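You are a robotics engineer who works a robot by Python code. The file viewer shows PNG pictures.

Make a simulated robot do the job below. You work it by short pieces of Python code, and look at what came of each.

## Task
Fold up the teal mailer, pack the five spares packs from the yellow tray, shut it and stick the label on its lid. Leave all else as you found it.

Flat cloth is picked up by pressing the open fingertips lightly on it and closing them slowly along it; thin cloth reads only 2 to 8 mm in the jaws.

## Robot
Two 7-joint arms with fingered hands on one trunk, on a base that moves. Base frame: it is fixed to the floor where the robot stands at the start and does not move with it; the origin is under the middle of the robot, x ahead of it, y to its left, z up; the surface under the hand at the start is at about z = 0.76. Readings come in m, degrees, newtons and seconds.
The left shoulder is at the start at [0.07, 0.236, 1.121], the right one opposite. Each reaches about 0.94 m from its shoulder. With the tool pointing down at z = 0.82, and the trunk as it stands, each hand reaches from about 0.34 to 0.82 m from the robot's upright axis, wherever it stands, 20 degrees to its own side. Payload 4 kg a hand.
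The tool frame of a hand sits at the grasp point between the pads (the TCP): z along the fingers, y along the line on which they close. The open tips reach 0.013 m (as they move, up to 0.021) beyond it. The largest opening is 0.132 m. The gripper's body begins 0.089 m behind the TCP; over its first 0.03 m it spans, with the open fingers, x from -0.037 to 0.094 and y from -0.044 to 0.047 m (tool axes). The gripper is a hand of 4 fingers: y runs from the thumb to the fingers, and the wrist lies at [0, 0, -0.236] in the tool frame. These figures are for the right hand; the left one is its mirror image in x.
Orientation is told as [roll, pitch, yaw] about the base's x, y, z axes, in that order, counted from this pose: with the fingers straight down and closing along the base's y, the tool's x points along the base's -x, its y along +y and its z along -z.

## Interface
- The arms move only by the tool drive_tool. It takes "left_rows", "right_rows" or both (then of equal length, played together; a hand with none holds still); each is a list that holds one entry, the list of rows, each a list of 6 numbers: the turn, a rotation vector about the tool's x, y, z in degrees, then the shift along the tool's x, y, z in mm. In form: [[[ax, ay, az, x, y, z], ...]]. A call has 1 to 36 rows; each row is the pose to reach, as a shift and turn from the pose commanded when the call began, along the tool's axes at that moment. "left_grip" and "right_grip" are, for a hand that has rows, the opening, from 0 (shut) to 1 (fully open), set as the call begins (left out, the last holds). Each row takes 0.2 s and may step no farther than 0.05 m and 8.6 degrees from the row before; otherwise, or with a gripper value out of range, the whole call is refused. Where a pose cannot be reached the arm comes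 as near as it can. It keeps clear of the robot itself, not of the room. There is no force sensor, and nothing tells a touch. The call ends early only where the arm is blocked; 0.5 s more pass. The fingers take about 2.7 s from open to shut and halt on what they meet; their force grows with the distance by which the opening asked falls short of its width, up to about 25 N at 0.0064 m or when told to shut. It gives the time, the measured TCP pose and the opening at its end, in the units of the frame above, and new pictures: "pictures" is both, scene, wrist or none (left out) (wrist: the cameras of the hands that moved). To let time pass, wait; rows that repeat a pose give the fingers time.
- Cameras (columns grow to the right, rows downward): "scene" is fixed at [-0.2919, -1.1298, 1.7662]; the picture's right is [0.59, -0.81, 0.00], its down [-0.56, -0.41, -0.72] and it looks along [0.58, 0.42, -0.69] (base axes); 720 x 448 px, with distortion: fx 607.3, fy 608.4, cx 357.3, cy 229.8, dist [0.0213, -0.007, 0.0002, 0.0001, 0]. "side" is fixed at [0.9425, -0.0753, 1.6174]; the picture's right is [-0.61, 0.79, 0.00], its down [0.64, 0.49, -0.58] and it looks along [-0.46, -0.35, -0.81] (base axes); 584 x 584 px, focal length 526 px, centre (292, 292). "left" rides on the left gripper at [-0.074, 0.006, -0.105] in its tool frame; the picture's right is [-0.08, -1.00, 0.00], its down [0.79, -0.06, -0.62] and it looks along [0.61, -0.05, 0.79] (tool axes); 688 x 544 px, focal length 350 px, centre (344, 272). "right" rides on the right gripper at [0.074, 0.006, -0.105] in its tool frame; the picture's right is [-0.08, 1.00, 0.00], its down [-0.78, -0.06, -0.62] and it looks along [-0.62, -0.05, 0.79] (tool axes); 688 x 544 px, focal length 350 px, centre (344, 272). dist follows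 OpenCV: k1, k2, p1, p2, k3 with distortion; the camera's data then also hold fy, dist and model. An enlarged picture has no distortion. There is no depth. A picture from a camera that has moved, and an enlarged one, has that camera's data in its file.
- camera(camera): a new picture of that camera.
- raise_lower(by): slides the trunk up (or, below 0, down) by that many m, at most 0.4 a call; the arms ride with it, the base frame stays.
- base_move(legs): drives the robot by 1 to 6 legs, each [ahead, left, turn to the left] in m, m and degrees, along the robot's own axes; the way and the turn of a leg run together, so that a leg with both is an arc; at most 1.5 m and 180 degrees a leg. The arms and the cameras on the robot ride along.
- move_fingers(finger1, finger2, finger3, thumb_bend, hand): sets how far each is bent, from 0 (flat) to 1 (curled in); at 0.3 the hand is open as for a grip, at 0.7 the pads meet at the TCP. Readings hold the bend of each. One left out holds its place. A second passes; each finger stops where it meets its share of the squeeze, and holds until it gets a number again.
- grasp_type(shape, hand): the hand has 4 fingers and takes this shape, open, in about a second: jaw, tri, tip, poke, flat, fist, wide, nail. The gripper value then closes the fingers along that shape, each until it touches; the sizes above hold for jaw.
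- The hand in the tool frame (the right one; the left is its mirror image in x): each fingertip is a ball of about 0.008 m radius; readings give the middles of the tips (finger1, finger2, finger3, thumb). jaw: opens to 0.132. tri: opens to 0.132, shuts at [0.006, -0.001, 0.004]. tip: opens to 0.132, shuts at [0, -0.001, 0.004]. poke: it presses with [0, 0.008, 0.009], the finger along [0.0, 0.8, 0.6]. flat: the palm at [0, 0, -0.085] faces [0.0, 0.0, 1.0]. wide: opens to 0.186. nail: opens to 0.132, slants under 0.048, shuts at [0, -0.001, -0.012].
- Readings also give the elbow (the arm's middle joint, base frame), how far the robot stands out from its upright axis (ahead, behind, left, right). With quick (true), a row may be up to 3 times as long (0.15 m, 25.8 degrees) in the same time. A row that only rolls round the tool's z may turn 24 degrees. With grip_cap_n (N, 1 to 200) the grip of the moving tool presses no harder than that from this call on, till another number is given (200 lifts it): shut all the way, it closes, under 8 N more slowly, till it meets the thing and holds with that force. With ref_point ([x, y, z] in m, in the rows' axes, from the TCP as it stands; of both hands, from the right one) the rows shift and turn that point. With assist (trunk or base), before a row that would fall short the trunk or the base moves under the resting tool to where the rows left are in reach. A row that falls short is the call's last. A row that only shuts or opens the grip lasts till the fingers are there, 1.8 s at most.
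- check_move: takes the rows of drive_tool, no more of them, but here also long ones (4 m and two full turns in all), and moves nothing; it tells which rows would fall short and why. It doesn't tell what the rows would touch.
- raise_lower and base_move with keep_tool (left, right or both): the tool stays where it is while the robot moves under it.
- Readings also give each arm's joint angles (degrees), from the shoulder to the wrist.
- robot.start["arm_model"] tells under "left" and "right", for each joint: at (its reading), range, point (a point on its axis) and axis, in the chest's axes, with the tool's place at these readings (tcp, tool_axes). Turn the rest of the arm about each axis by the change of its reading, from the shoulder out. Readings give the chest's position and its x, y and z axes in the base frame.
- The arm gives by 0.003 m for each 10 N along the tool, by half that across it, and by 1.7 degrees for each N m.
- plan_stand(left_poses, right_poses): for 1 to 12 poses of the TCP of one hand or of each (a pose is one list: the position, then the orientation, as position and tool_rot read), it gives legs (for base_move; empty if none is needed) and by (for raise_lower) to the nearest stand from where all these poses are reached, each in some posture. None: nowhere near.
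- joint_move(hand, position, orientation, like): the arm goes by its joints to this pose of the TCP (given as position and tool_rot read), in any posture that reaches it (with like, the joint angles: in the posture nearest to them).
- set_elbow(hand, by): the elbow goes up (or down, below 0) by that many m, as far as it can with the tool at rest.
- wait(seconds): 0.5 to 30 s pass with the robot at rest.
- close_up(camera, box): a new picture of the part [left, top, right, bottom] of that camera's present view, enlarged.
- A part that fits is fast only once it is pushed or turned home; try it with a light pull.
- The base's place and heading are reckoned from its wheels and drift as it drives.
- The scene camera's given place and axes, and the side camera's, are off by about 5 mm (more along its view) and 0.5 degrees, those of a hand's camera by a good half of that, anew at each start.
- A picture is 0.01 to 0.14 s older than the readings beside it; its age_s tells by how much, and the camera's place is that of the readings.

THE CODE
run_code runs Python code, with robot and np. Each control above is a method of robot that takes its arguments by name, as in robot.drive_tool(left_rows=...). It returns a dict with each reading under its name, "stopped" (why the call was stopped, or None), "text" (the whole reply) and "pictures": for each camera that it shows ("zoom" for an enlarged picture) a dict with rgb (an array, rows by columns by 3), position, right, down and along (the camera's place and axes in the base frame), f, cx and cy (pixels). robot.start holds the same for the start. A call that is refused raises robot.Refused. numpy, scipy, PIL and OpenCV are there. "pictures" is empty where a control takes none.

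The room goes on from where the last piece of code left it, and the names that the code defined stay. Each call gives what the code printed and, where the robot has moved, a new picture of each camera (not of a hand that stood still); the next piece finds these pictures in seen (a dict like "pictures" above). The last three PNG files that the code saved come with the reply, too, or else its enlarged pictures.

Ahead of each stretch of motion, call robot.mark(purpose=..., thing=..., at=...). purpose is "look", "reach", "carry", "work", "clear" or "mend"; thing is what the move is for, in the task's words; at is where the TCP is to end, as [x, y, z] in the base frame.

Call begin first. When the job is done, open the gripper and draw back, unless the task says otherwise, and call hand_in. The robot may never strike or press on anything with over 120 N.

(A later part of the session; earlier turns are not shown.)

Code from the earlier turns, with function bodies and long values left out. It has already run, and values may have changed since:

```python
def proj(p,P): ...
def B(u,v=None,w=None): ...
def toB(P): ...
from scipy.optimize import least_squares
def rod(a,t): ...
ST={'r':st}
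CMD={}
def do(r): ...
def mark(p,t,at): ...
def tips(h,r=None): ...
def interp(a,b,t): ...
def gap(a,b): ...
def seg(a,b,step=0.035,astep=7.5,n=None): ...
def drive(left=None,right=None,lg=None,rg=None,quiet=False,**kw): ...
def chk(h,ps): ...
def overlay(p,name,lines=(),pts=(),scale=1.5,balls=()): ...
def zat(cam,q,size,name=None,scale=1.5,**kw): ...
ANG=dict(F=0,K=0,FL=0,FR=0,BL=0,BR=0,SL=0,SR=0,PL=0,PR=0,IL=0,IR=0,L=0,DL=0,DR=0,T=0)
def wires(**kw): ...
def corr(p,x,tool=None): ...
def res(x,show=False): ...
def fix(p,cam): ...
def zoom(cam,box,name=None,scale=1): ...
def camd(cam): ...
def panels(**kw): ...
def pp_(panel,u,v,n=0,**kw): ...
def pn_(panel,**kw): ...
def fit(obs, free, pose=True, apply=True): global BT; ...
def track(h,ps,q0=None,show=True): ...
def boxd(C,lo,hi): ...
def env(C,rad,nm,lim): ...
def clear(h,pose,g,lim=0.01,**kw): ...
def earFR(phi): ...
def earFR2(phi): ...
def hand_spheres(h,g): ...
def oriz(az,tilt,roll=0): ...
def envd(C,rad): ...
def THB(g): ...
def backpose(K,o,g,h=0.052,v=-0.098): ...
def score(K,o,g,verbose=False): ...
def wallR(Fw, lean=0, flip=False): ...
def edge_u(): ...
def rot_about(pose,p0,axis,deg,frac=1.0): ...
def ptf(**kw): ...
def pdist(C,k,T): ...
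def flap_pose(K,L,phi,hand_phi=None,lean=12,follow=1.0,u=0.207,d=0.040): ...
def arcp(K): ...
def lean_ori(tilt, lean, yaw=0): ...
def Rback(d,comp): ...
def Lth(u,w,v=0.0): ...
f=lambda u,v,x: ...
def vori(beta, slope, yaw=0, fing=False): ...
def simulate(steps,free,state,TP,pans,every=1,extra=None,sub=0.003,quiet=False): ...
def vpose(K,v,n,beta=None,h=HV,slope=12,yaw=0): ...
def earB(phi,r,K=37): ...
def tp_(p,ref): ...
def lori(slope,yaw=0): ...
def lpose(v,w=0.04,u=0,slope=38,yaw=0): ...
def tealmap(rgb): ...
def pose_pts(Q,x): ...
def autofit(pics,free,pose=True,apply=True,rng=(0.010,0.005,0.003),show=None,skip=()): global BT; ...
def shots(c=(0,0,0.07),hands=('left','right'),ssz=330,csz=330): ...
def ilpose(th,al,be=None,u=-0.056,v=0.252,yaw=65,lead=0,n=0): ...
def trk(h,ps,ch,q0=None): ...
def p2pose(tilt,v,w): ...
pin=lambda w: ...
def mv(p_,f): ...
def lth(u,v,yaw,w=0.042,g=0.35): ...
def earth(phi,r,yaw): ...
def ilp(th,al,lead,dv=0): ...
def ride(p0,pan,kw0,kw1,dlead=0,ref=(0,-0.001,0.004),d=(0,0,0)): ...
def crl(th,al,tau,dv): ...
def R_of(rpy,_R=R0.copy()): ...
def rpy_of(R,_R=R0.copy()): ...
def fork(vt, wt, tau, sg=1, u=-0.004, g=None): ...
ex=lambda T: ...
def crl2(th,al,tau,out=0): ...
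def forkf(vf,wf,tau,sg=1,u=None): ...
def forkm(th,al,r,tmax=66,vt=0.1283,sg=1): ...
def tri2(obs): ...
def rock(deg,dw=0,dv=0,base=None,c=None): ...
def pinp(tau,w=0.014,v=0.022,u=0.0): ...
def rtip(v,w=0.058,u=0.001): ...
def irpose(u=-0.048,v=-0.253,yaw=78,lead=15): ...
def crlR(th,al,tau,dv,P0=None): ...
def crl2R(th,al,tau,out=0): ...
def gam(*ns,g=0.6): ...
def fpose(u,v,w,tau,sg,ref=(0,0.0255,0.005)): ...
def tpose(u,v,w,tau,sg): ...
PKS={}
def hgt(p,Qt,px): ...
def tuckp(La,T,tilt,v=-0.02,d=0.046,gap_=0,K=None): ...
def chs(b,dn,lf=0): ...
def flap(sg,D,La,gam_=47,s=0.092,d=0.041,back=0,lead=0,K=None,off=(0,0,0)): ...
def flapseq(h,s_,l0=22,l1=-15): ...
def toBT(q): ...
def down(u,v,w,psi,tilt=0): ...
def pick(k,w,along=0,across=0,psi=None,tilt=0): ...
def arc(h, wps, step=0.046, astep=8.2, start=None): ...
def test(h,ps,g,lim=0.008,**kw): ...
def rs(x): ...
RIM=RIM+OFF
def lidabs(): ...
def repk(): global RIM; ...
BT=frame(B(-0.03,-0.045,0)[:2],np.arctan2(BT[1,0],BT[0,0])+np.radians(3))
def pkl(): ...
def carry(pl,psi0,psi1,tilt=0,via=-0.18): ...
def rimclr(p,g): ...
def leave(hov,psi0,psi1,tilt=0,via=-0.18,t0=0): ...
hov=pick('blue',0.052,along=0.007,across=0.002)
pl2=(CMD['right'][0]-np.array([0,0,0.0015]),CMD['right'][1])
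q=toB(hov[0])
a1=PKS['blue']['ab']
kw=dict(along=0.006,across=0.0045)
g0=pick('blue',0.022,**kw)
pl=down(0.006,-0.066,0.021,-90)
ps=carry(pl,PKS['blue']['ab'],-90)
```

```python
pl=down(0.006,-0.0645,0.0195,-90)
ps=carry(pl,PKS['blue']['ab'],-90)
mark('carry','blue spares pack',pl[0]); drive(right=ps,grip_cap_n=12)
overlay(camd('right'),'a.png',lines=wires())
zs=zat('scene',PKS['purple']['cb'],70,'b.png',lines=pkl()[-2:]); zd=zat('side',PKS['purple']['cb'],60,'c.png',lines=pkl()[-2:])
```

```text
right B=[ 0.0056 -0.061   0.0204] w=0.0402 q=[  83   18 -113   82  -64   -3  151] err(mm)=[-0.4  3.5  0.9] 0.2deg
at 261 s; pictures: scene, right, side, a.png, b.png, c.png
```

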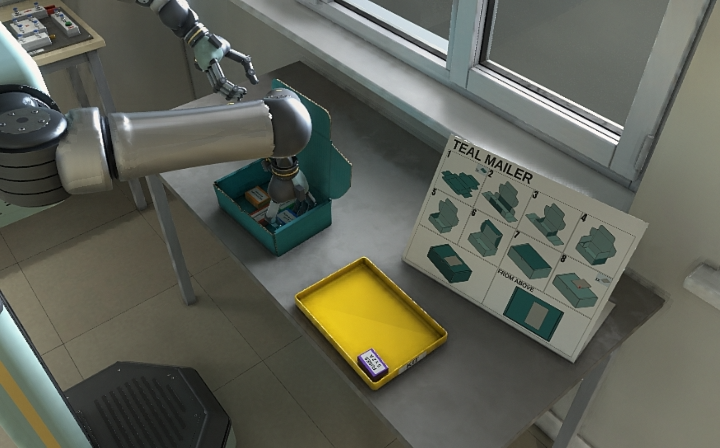

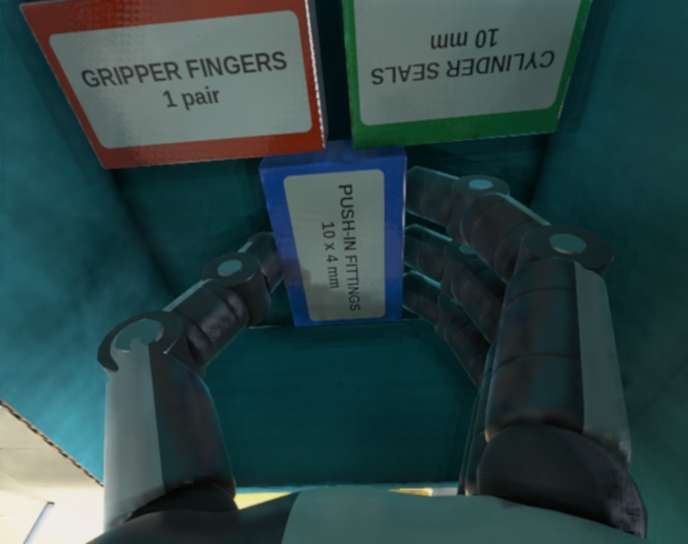

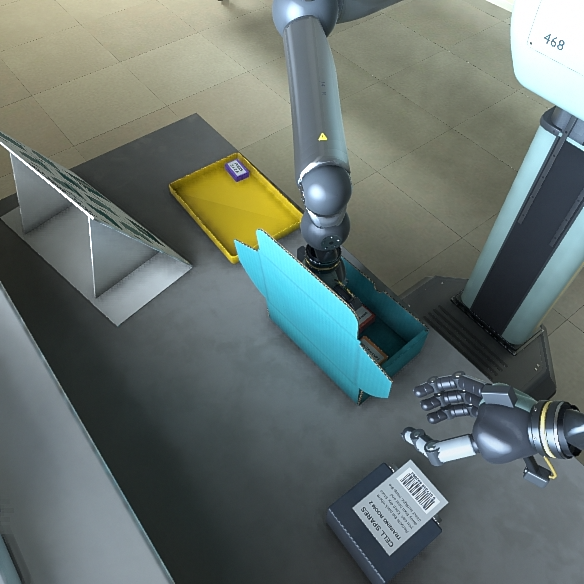

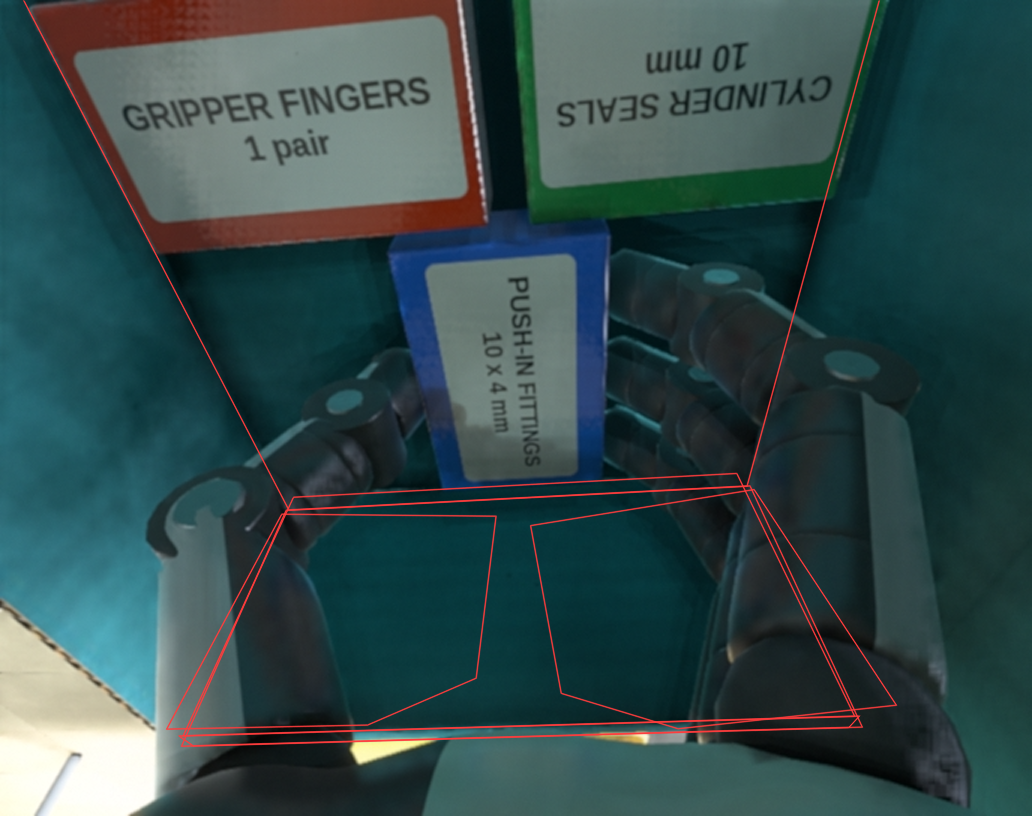

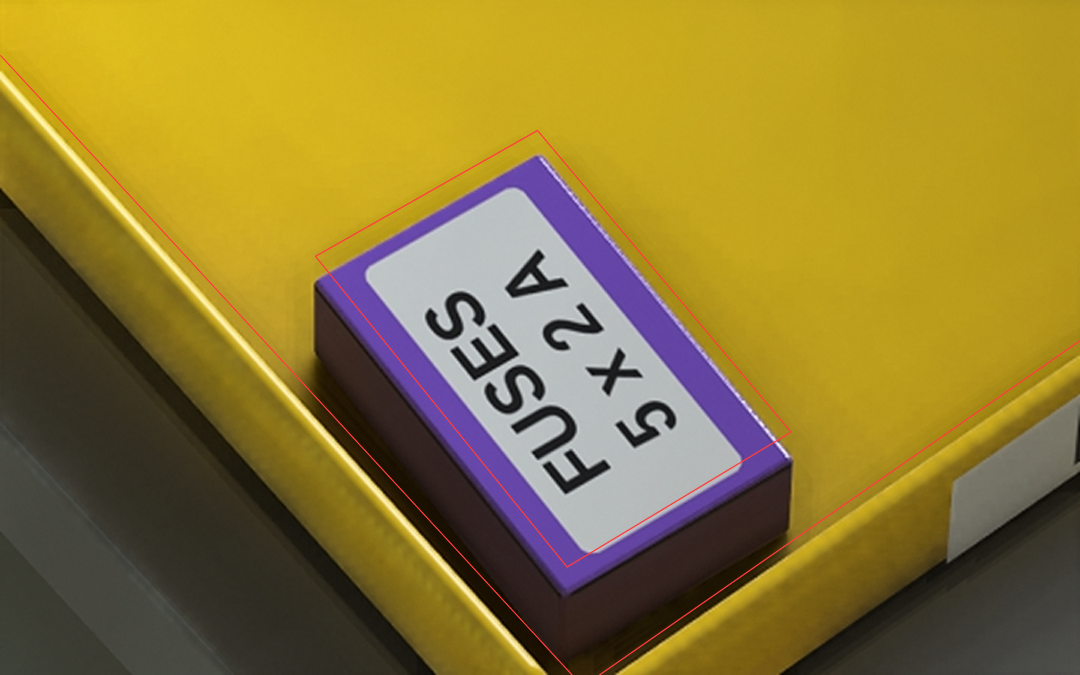

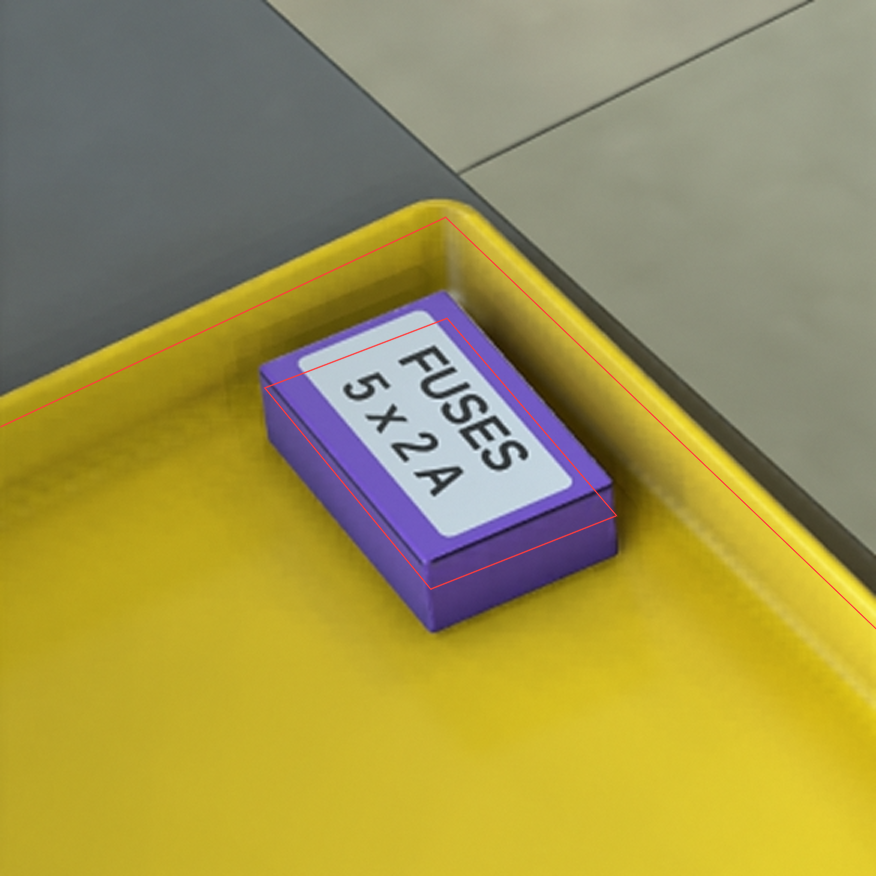

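```python
pl2=CMD['right']
mark('clear','blue spares pack',pl2[0]); drive(right=[pl2],rg=0.42)
PSI=PKS['purple']['ab']-180
THY=0.010+0.066*0.42-0.0012
def rake(w_th,out,along=-0.003):
    # thumb centre 'out' outside the pack's front face, at height w_th
    return pick('purple',w_th+0.004,along=along,across=-0.0168-out+THY-0.001,psi=PSI)
hov=rake(0.046,0.0052)
ps=leave(hov,-90,PSI); test('right',ps,0.42,0.012); chk('right',ps+[rake(0.02,0)])
mark('reach','purple spares pack',hov[0]); drive(right=ps)
print(tips('right').round(4))
th=tips('right')[3]
pz=zat('right',PKS['purple']['cb']+np.array([-0.015,0,0]),330,'a.png',lines=pkl()[-2:-1]+[RIM[i:i+2] for i in range(4)]+[[RIM[3],RIM[3]*0.6+RIM[4]*0.4]],balls=[[th[0],th[1],0.028]]); gam('a.png',g=0.7)
```

```text
right B=[ 0.0059 -0.061   0.0206] w=0.0585 q=[  83   18 -113   82  -64   -3  151] err(mm)=[-0.1  3.5  1.1] 0.2deg
12 [-0.106 -0.476  0.05 ] tray:f1.3.00 7
13 rows, max step [0.045 2.04 ]
right max err 0.0 min margin 9 end q [  80.   73. -105.   87.  -65.   -2.  110.] elbow [-0.36 -0.5   0.48]
every row is in reach
right fingertips at the last pose, as now bent (base frame): [[0.327, -0.752, 0.776], [0.319, -0.773, 0.776], [0.31, -0.794, 0.776], [0.247, -0.747, 0.778]]
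right B=[-0.106  -0.476   0.0515] w=0.0553 q=[  88   72 -116   89  -62    0  112] err(mm)=[ 0.2 -0.   1.5] 0.2deg
[[-0.0671 -0.4591  0.0457]
 [-0.0709 -0.4816  0.0461]
 [-0.0743 -0.5039  0.0455]
 [-0.142  -0.4701  0.049 ]]
at 265 s; pictures: scene, right, side, a.png
```

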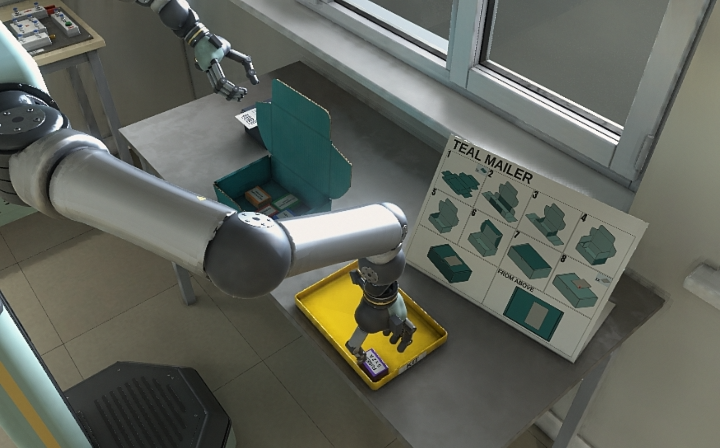

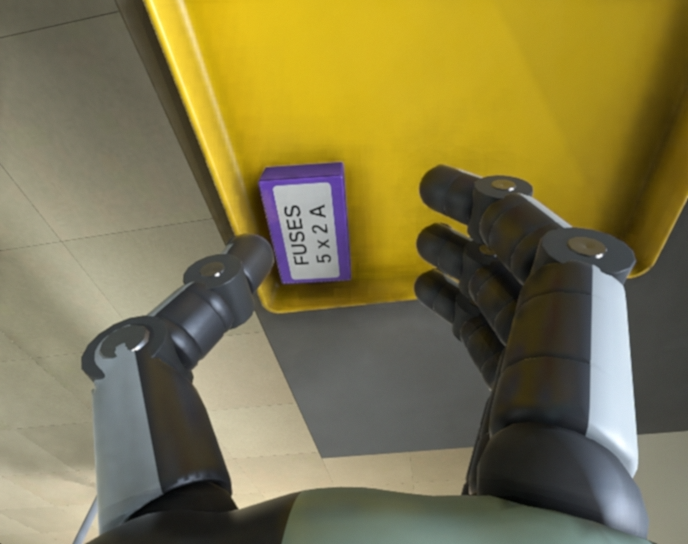

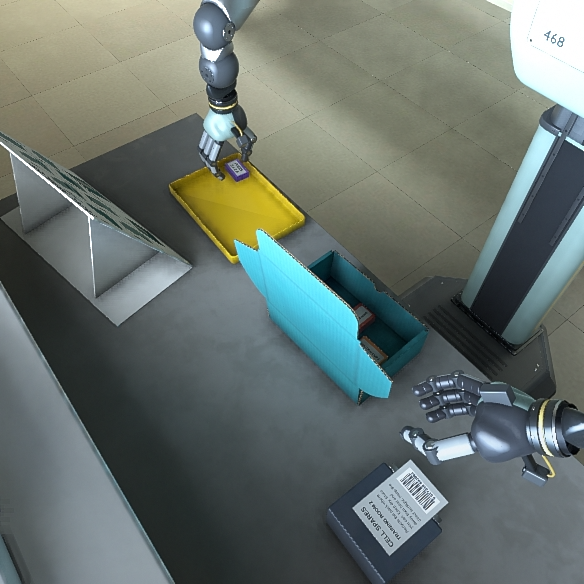

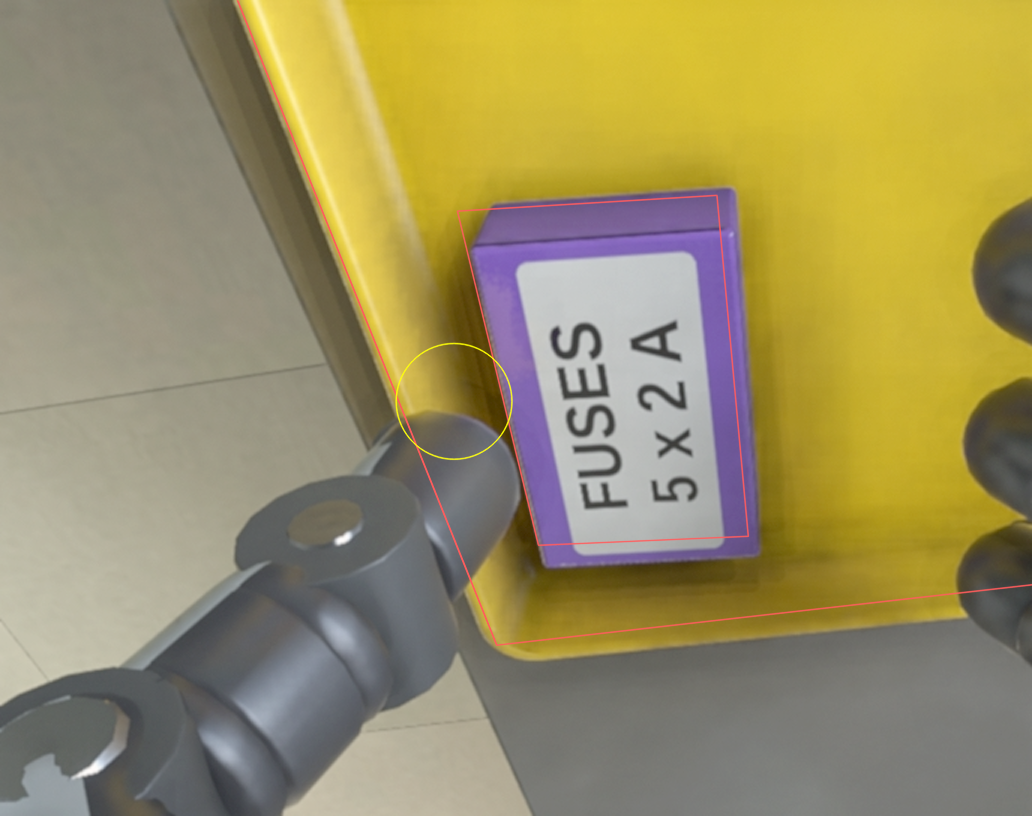

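```python
def refit_pack(k,p,pts,sc=1.5):
    v=PKS[k]; c=v['cb']
    def Qx(x):
        a=np.radians(v['ab']+x[2]); e1=np.array([np.cos(a),np.sin(a),0]); e2=np.array([-np.sin(a),np.cos(a),0]); cc=c+np.array([x[0],x[1],x[3]])/1000
        Q=v['Qb']-c; a0=np.radians(v['ab']); s1=np.sign(Q@np.array([np.cos(a0),np.sin(a0),0])); s2=np.sign(Q@np.array([-np.sin(a0),np.cos(a0),0]))
        return cc+s1[:,None]*e1*v['L']/2+s2[:,None]*e2*v['W']/2
    s=least_squares(lambda x:np.r_[np.concatenate([proj(p,B(Qx(x)[i]))*sc-px for i,px in pts.items()]),x[3]*3],np.zeros(4))
    print(s.x.round(1),s.fun.round(0)); v['Qb']=Qx(s.x); v['cb']=v['Qb'].mean(0); v['ab']+=s.x[2]
refit_pack('purple',pz,{0:(735,230),1:(761,555),2:(545,567),3:(473,246)})
top=PKS['purple']['cb'][2]; print(PKS['purple']['cb'])
W=[rake(0.035,0.0052),rake(top+0.0042,0.0052),rake(top+0.0036,0.001),rake(top+0.0036,-0.004),rake(top+0.0036,-0.009)]
mark('work','purple spares pack: rake it away from the rim',W[-1][0]); drive(right=W)
print(tips('right').round(4))
pz=zat('right',PKS['purple']['cb']+np.array([0,0,0]),360,'a.png',lines=pkl()[-2:-1]+[[RIM[3],RIM[3]*0.6+RIM[4]*0.4]]); gam('a.png',g=0.7)
```

```text
[ 0.7 -4.4 -0.7  0.7] [-2. -1. -4.  2.  4.  0.  3. -1.  2.]
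[-0.1203 -0.4811  0.0228]
right B=[-0.0915 -0.4824  0.0336] w=0.0568 q=[  85   68 -116   83  -60    2  110] err(mm)=[0.  0.1 3.2] 0.4deg
[[-0.0527 -0.4655  0.0274]
 [-0.0564 -0.488   0.028 ]
 [-0.0599 -0.5104  0.0275]
 [-0.1307 -0.4768  0.03  ]]
at 267 s; pictures: scene, right, side, a.png
```

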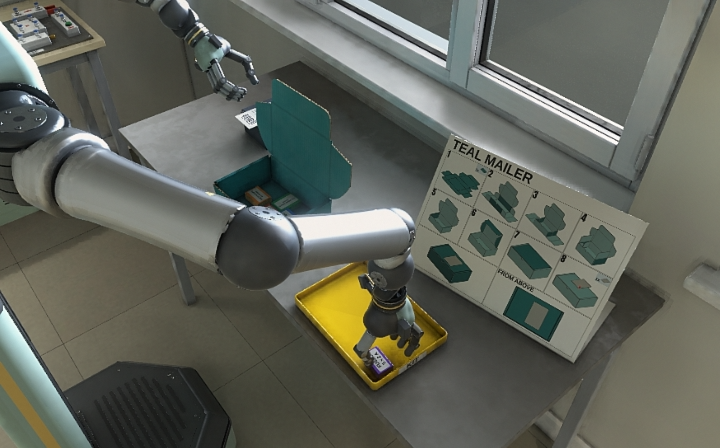

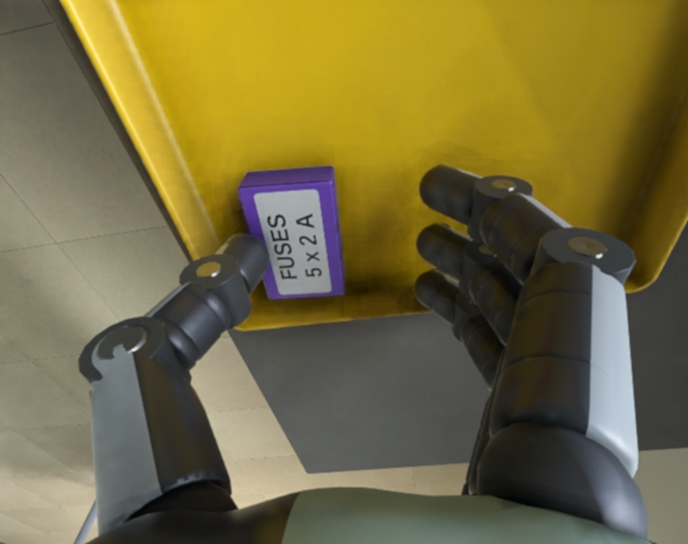

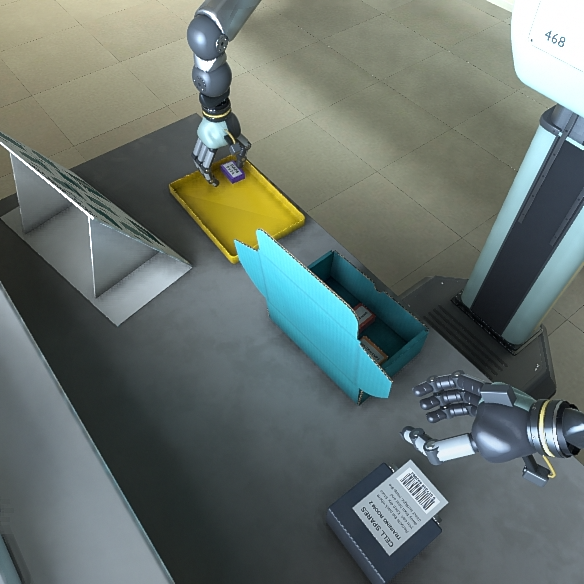

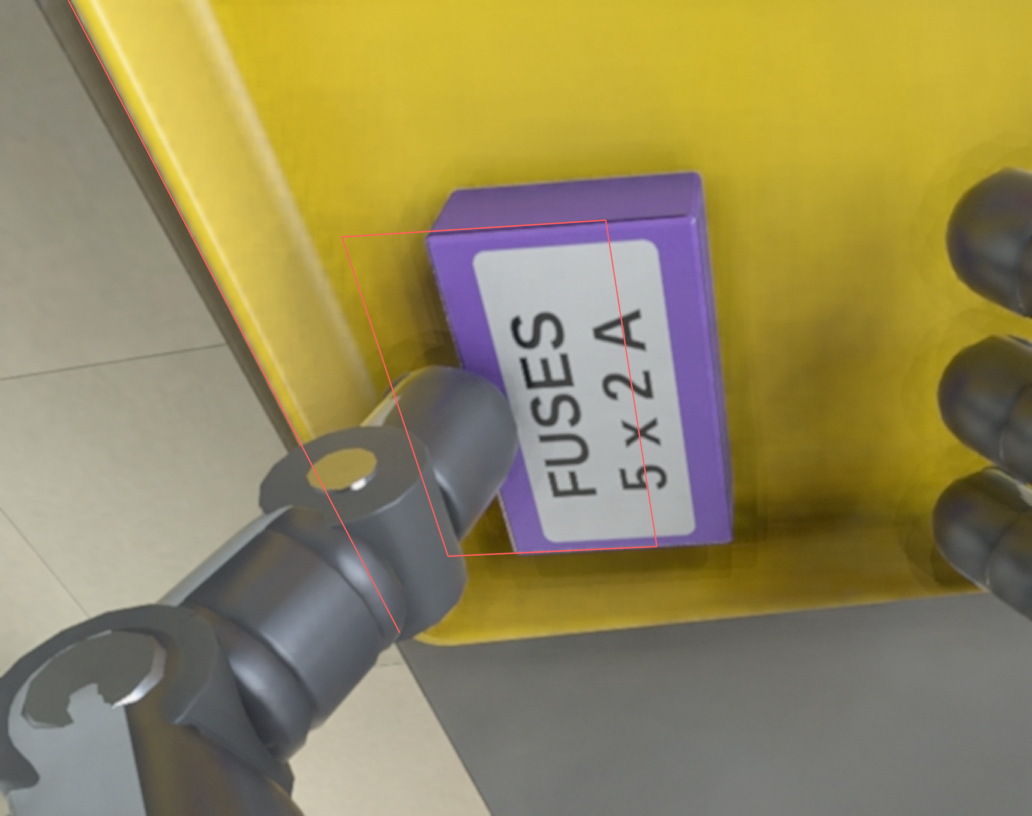

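```python
cur=CMD['right']
refit_pack('purple',pz,{0:(696,215),1:(733,541),2:(515,552),3:(428,235)})
print(PKS['purple']['cb'])
W=[(cur[0]+np.array([0,0,0.0065]),cur[1]),rake(top+0.009,0.0095,along=-0.001),rake(top+0.001,0.0100,along=-0.001),rake(0.0168,0.0100,along=-0.001)]
mark('reach','purple spares pack',W[-1][0]); drive(right=W)
print(tips('right').round(4))
drive(right=[W[-1]],rg=0,grip_cap_n=12)
print(tips('right').round(4))
overlay(camd('right'),'a.png',lines=pkl()[-2:-1]+[[RIM[3],RIM[3]*0.6+RIM[4]*0.4]])
```

```text
[11.2 -1.9  0.4  0. ] [-1. -1. -4.  2.  4.  2.  1. -2.  0.]
[-0.1091 -0.483   0.0228]
right B=[-0.0988 -0.4836  0.0223] w=0.0544 q=[  83   69 -116   84  -58    1  110] err(mm)=[ 0.6 -0.   1.5] 0.4deg
[[-0.0599 -0.4668  0.0165]
 [-0.0626 -0.4891  0.0173]
 [-0.0672 -0.5116  0.0166]
 [-0.1349 -0.4779  0.018 ]]
right B=[-0.0988 -0.4839  0.0226] w=0.0289 q=[  84   69 -115   84  -58    1  110] err(mm)=[ 0.6 -0.4  1.8] 0.4deg
[[-0.0717 -0.4651  0.0168]
 [-0.0749 -0.4872  0.0169]
 [-0.0791 -0.5103  0.0173]
 [-0.1242 -0.4801  0.019 ]]
at 269 s; pictures: scene, right, side, a.png
```

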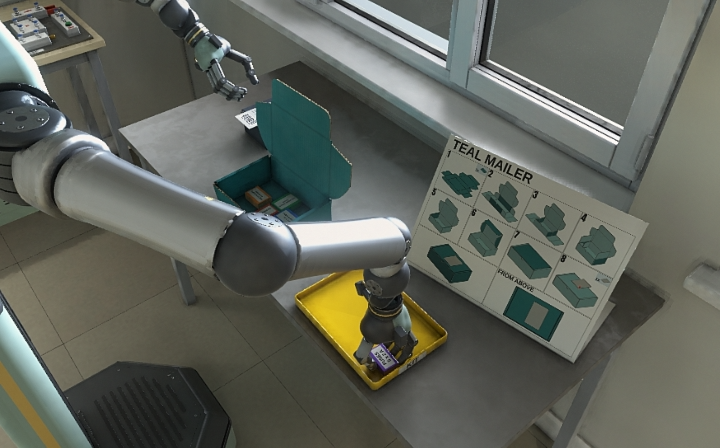

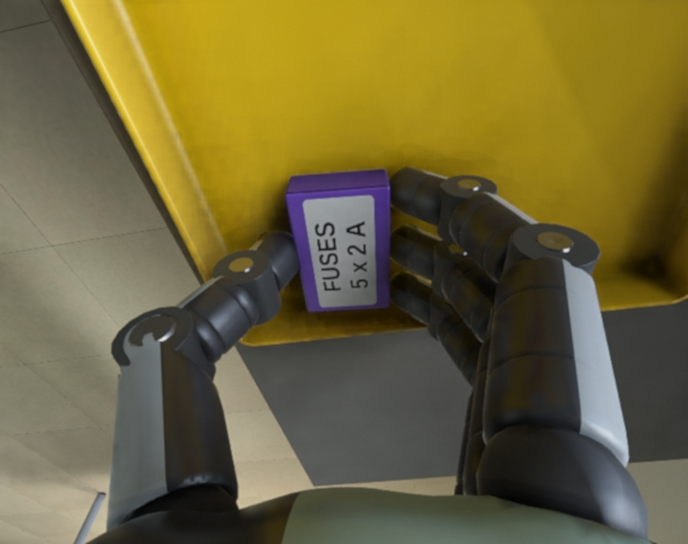

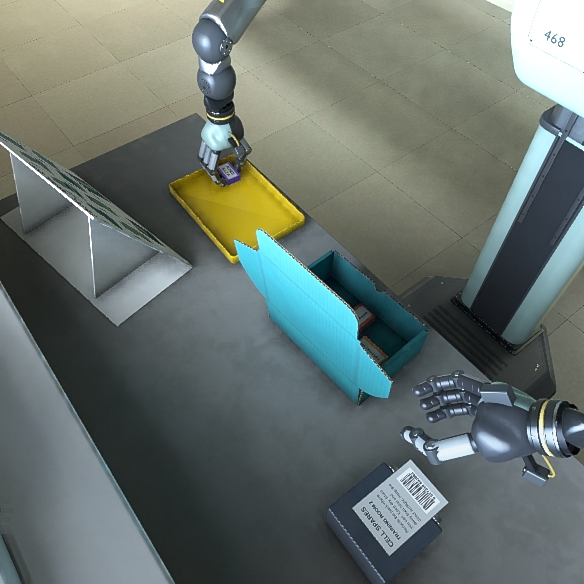

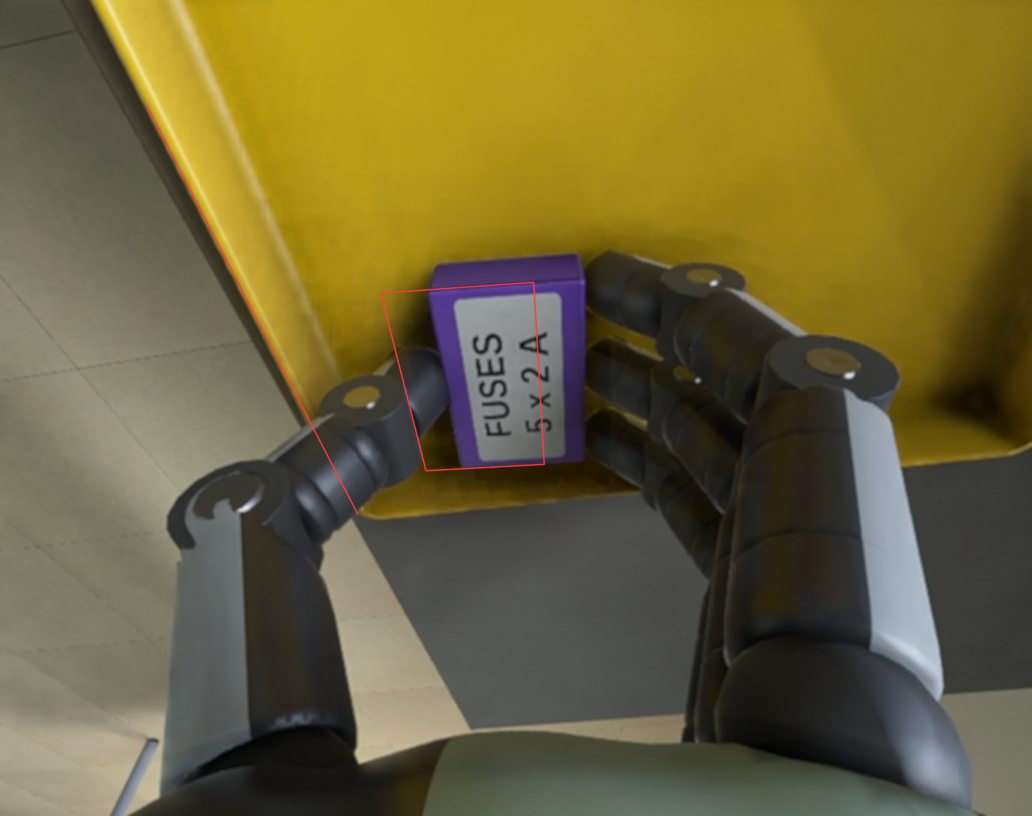

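```python
pl=down(0.006,-0.056,0.0385,-90)
c=toB(CMD['right'][0])
ps=arc('right',[down(c[0]+0.001,c[1]+0.004,0.058,PSI),down(-0.06,-0.36,0.108,-96),down(-0.015,-0.18,0.128,-92),down(0.004,-0.070,0.118,-90),down(0.006,-0.056,0.078,-90),pl]); test('right',ps,0.25,0.012)
mark('carry','purple spares pack',pl[0]); drive(right=ps,grip_cap_n=12)
overlay(camd('right'),'a.png',lines=wires())
pics=shots(c=(0,0,0.1)); overlay(pics[0],'b.png',lines=wires()); overlay(pics[1],'c.png',lines=wires())
```

```text
0 [-0.099 -0.48   0.055] tray:f1.3.00 11
13 rows, max step [0.045 0.999]
right max err 0.0 min margin 8 end q [  81.   18. -106.   81.  -70.   -6.  149.] elbow [-0.14 -0.27  0.45]
right B=[ 0.008  -0.0548  0.0404] w=0.0301 q=[  84   18 -111   82  -67   -3  152] err(mm)=[2.  1.2 1.9] 0.3deg
at 272 s; pictures: scene, right, side, a.png, b.png, c.png
```

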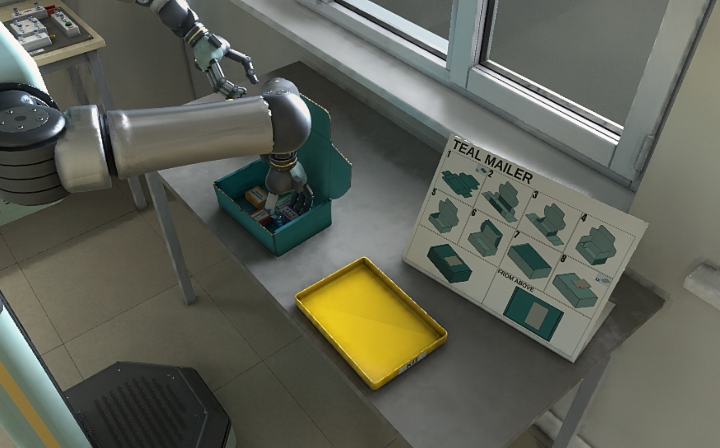

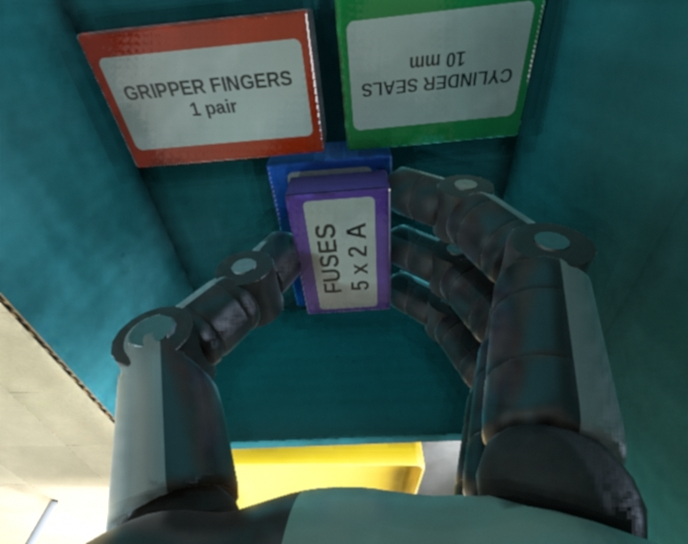

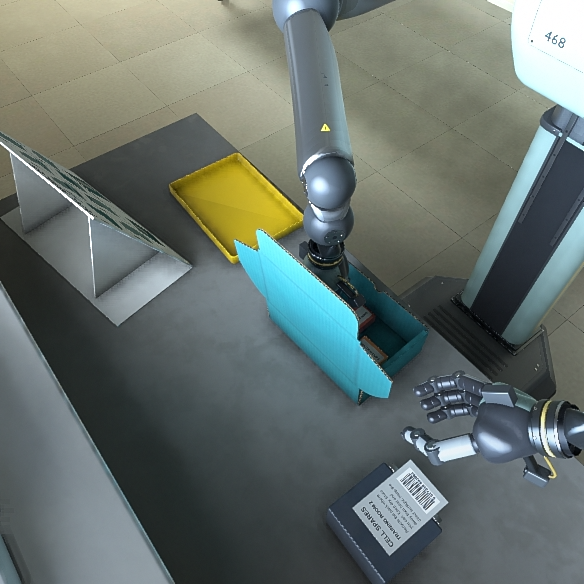

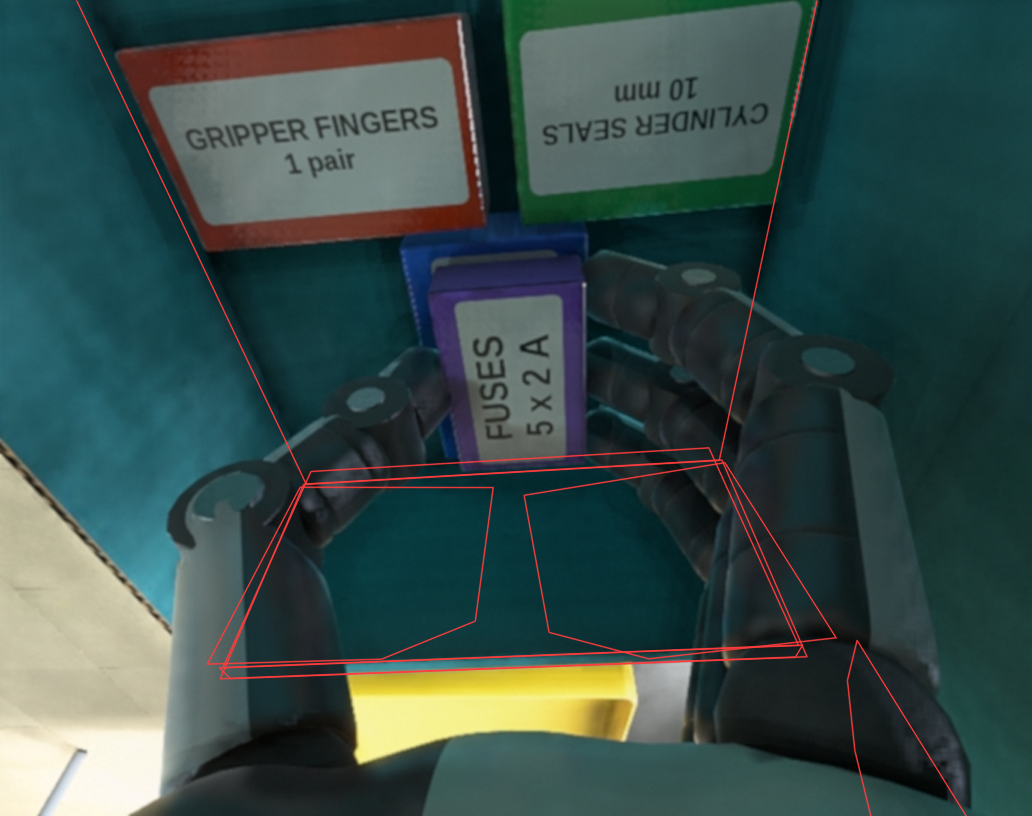

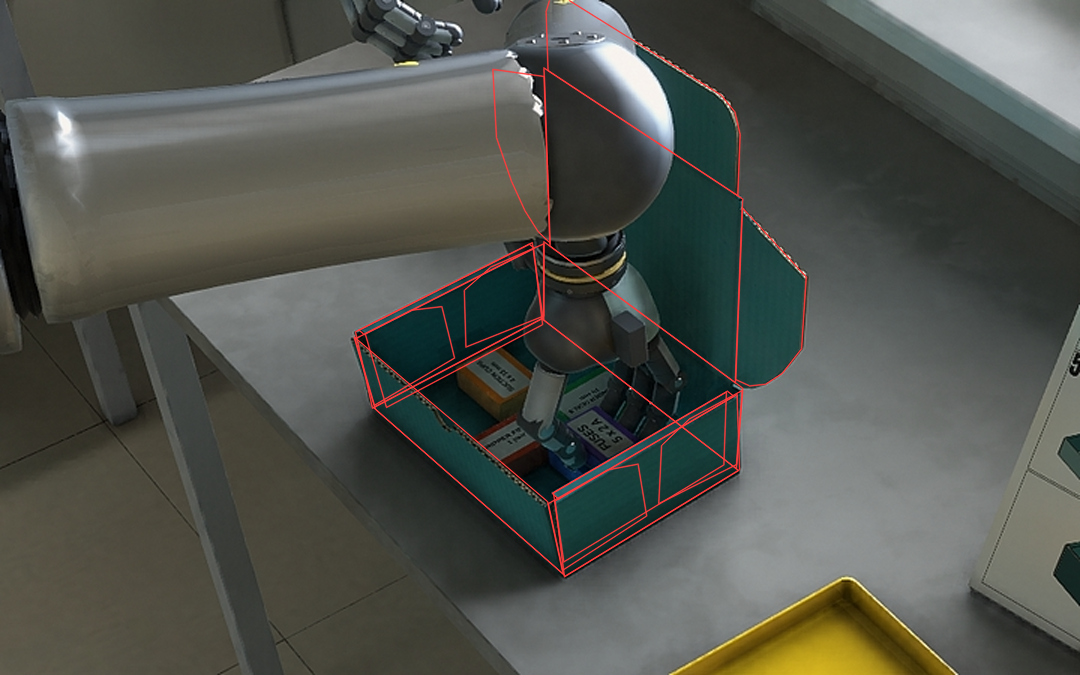

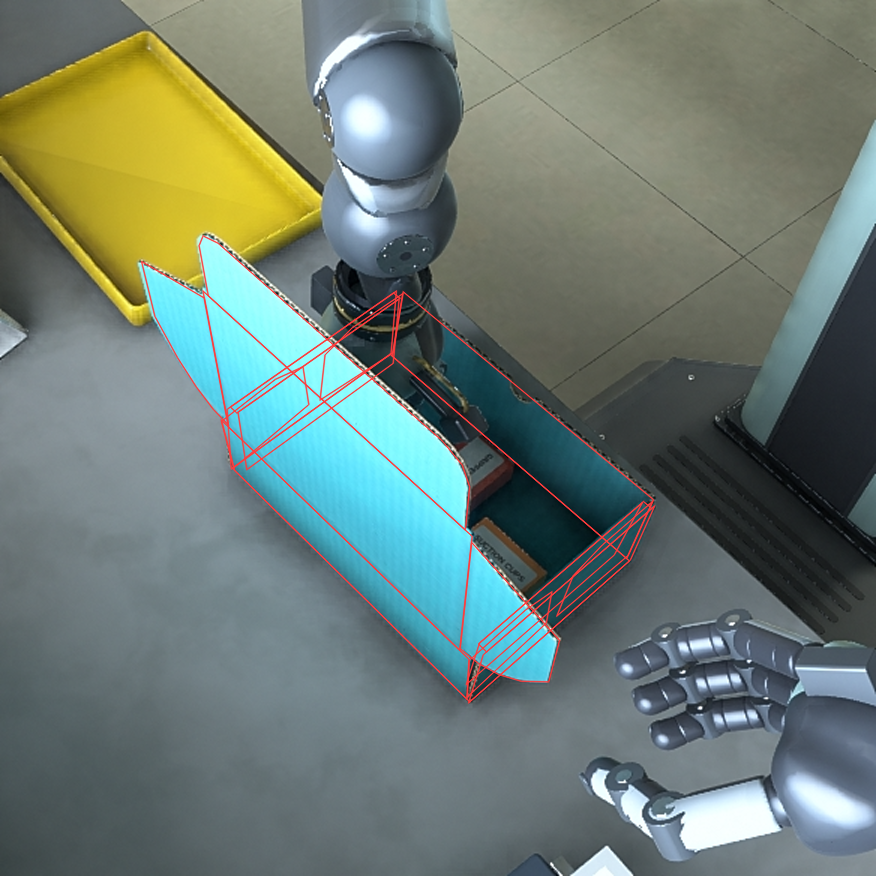

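```python
autofit(pics[:3],['F','K','L','DL','DR'],skip=('FR','BR','FL','BL')); repk()
L0=lidabs(); print(L0)
def pre(sg,dd=0.05): return flap(sg,ANG['DL' if sg>0 else 'DR'],L0,s=0.092+dd*0.35,d=0.041+dd,lead=22)
def fold(sg,n=12):
    D0=ANG['DL' if sg>0 else 'DR']
    return [flap(sg,D0+(96-D0)*t,L0*(1-t)+1*t,lead=22-37*max(0,t-0.25)/0.75,off=(0,0,-0.002*min(1,3*t))) for t in np.arange(1,n+1)/n]
def lower(sg): return [flap(sg,96,L,lead=-15,off=(0,0,-0.002)) for L in (6,13,20,27,34,40)]
c=toB(CMD['right'][0]); pr=pre(-1); q=toB(pr[0]); print(q)
Rz=lambda psi,tau:rod(BT[:3,0],np.radians(tau))@down(0,0,0,psi)[1]
print((Rz(0,30)[:,2]@BT[:3,:3]).round(2))
psR=arc('right',[down(c[0],c[1],0.085,-90),down(0.0,-0.066,0.125,-78),(B(-0.015,-0.135,0.155),Rz(-25,8)),(B(0.0,-0.20,0.175),Rz(35,24)),(B(0.05,-0.222,0.185),interp((0*q,Rz(35,24)),(0*q,pr[1]),0.7)[1]),pr],astep=8.5)
test('right',psR,0.33,0.012)
psL=arc('left',[pre(1)]); test('left',psL,0.3,0.012)
for h,sg,ps in (('right',-1,psR),('left',1,psL)):
    g=flap(sg,ANG['DL' if sg>0 else 'DR'],L0,lead=22)
    al=ps[2::3]+[ps[-1],g]+fold(sg)+lower(sg)
    print(h,len(al),np.max([gap(a,b) for a,b in zip(al[-19:-1],al[-18:])],0)); o=track(h,ps+[g]+fold(sg)+lower(sg)); chk(h,al)
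```

```text
shift [0.1 0.4 0.1] {'F': 86.8, 'K': 83.3, 'L': 1.9, 'DL': 0.8, 'DR': -2.3} n [202, 184, 78] med err [1.5, 1.1, 1.1]
-4.853813317950269
[ 0.0986 -0.2034  0.189 ]
[-0.    0.5  -0.87]
24 rows, max step [0.039 8.339]
right max err 0.0 min margin 10 end q [ 80.  57. -94.  82. -40.  30. -51.] elbow [-0.28 -0.46  0.47]
2 rows, max step [0.021 2.118]
left max err 0.0 min margin 37 end q [  86.   61. -105.  102.  -26.   10.  -31.] elbow [-0.23  0.58  0.49]
right 28 [0.0128 8.2074]
right max err 0.0 min margin 10 end q [ 18.  45. -86. 107.  63. -12. -53.] elbow [-0.4  -0.4   0.26]
every row is in reach
right fingertips at the last pose, as now bent (base frame): [[0.451, -0.389, 0.856], [0.452, -0.391, 0.879], [0.453, -0.392, 0.902], [0.45, -0.437, 0.876]]
left 20 [0.0128 7.9476]
left max err 2.1 min margin 0 end q [  77.    6. -144.  108.  -43. -115.   99.] elbow [-0.11  0.3   0.41]
every row is in reach
left fingertips at the last pose, as now bent (base frame): [[0.481, -0.234, 0.856], [0.482, -0.232, 0.879], [0.484, -0.231, 0.902], [0.5, -0.182, 0.875]]
at 272 s; pictures: scene, side
```

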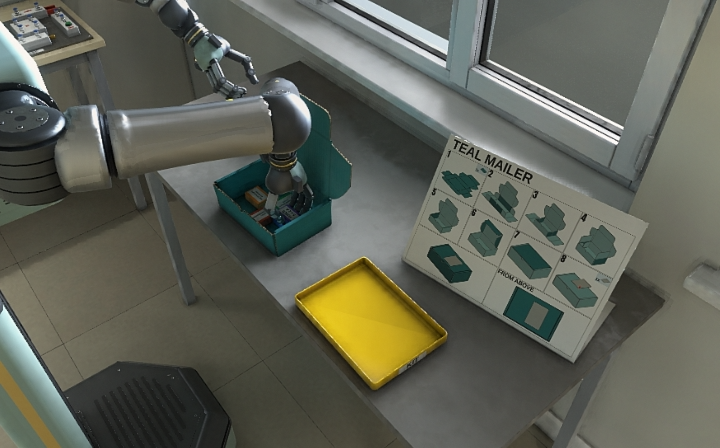

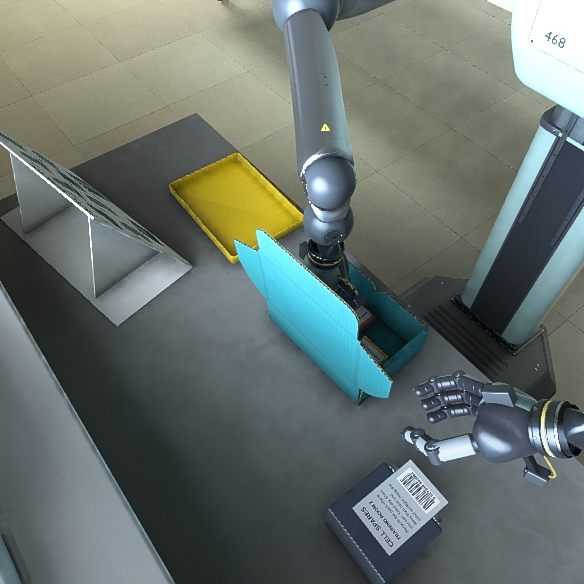

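```python
pl2=(CMD['right'][0]-np.array([0,0,0.001]),CMD['right'][1])
mark('clear','purple spares pack',pl2[0]); drive(right=[CMD['right']],rg=0.35)
mark('reach',"teal mailer: the lid's dust flaps",psR[-1][0])
psL=[CMD['left']]*(len(psR)-6)+seg(CMD['left'],pre(1),n=6)
drive(left=psL,right=psR)
pics=shots(c=(0.02,0,0.12),csz=330,ssz=330)
autofit(pics,['F','K','L','DL','DR'],skip=('FR','BR','FL','BL')); repk(); print(lidabs(),ST['r']['left_elbow'],ST['r']['right_elbow'])
overlay(pics[0],'a.png',lines=wires()); overlay(pics[2],'b.png',lines=wires()); overlay(pics[3],'c.png',lines=wires())
```

```text
right B=[ 0.0068 -0.0557  0.038 ] w=0.0460 q=[  84   18 -111   82  -67   -3  151] err(mm)=[ 1.   0.7 -0.5] 0.3deg
left B=[0.0943 0.2022 0.1896] w=0.0366 q=[  92   61 -114  103  -22   12  -29] err(mm)=[ 0.8 -1.1  0.2] 0.3deg
right B=[ 0.1003 -0.2036  0.1888] w=0.0460 q=[  97   55 -123   85  -20   34  -38] err(mm)=[ 1.8 -0.3 -0.2] 0.1deg
shift [ 0.5 -0.8 -0.3] {'F': 85.7, 'K': 85.7, 'L': -0.7, 'DL': 1.0, 'DR': -2.5} n [152, 194, 122, 118] med err [1.0, 1.2, 0.6, 1.0]
-5.027286925611676 [0.3606, 0.295, 1.2638] [0.1222, -0.7065, 1.2837]
at 280 s; pictures: scene, right, left, side, a.png, b.png, c.png
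```

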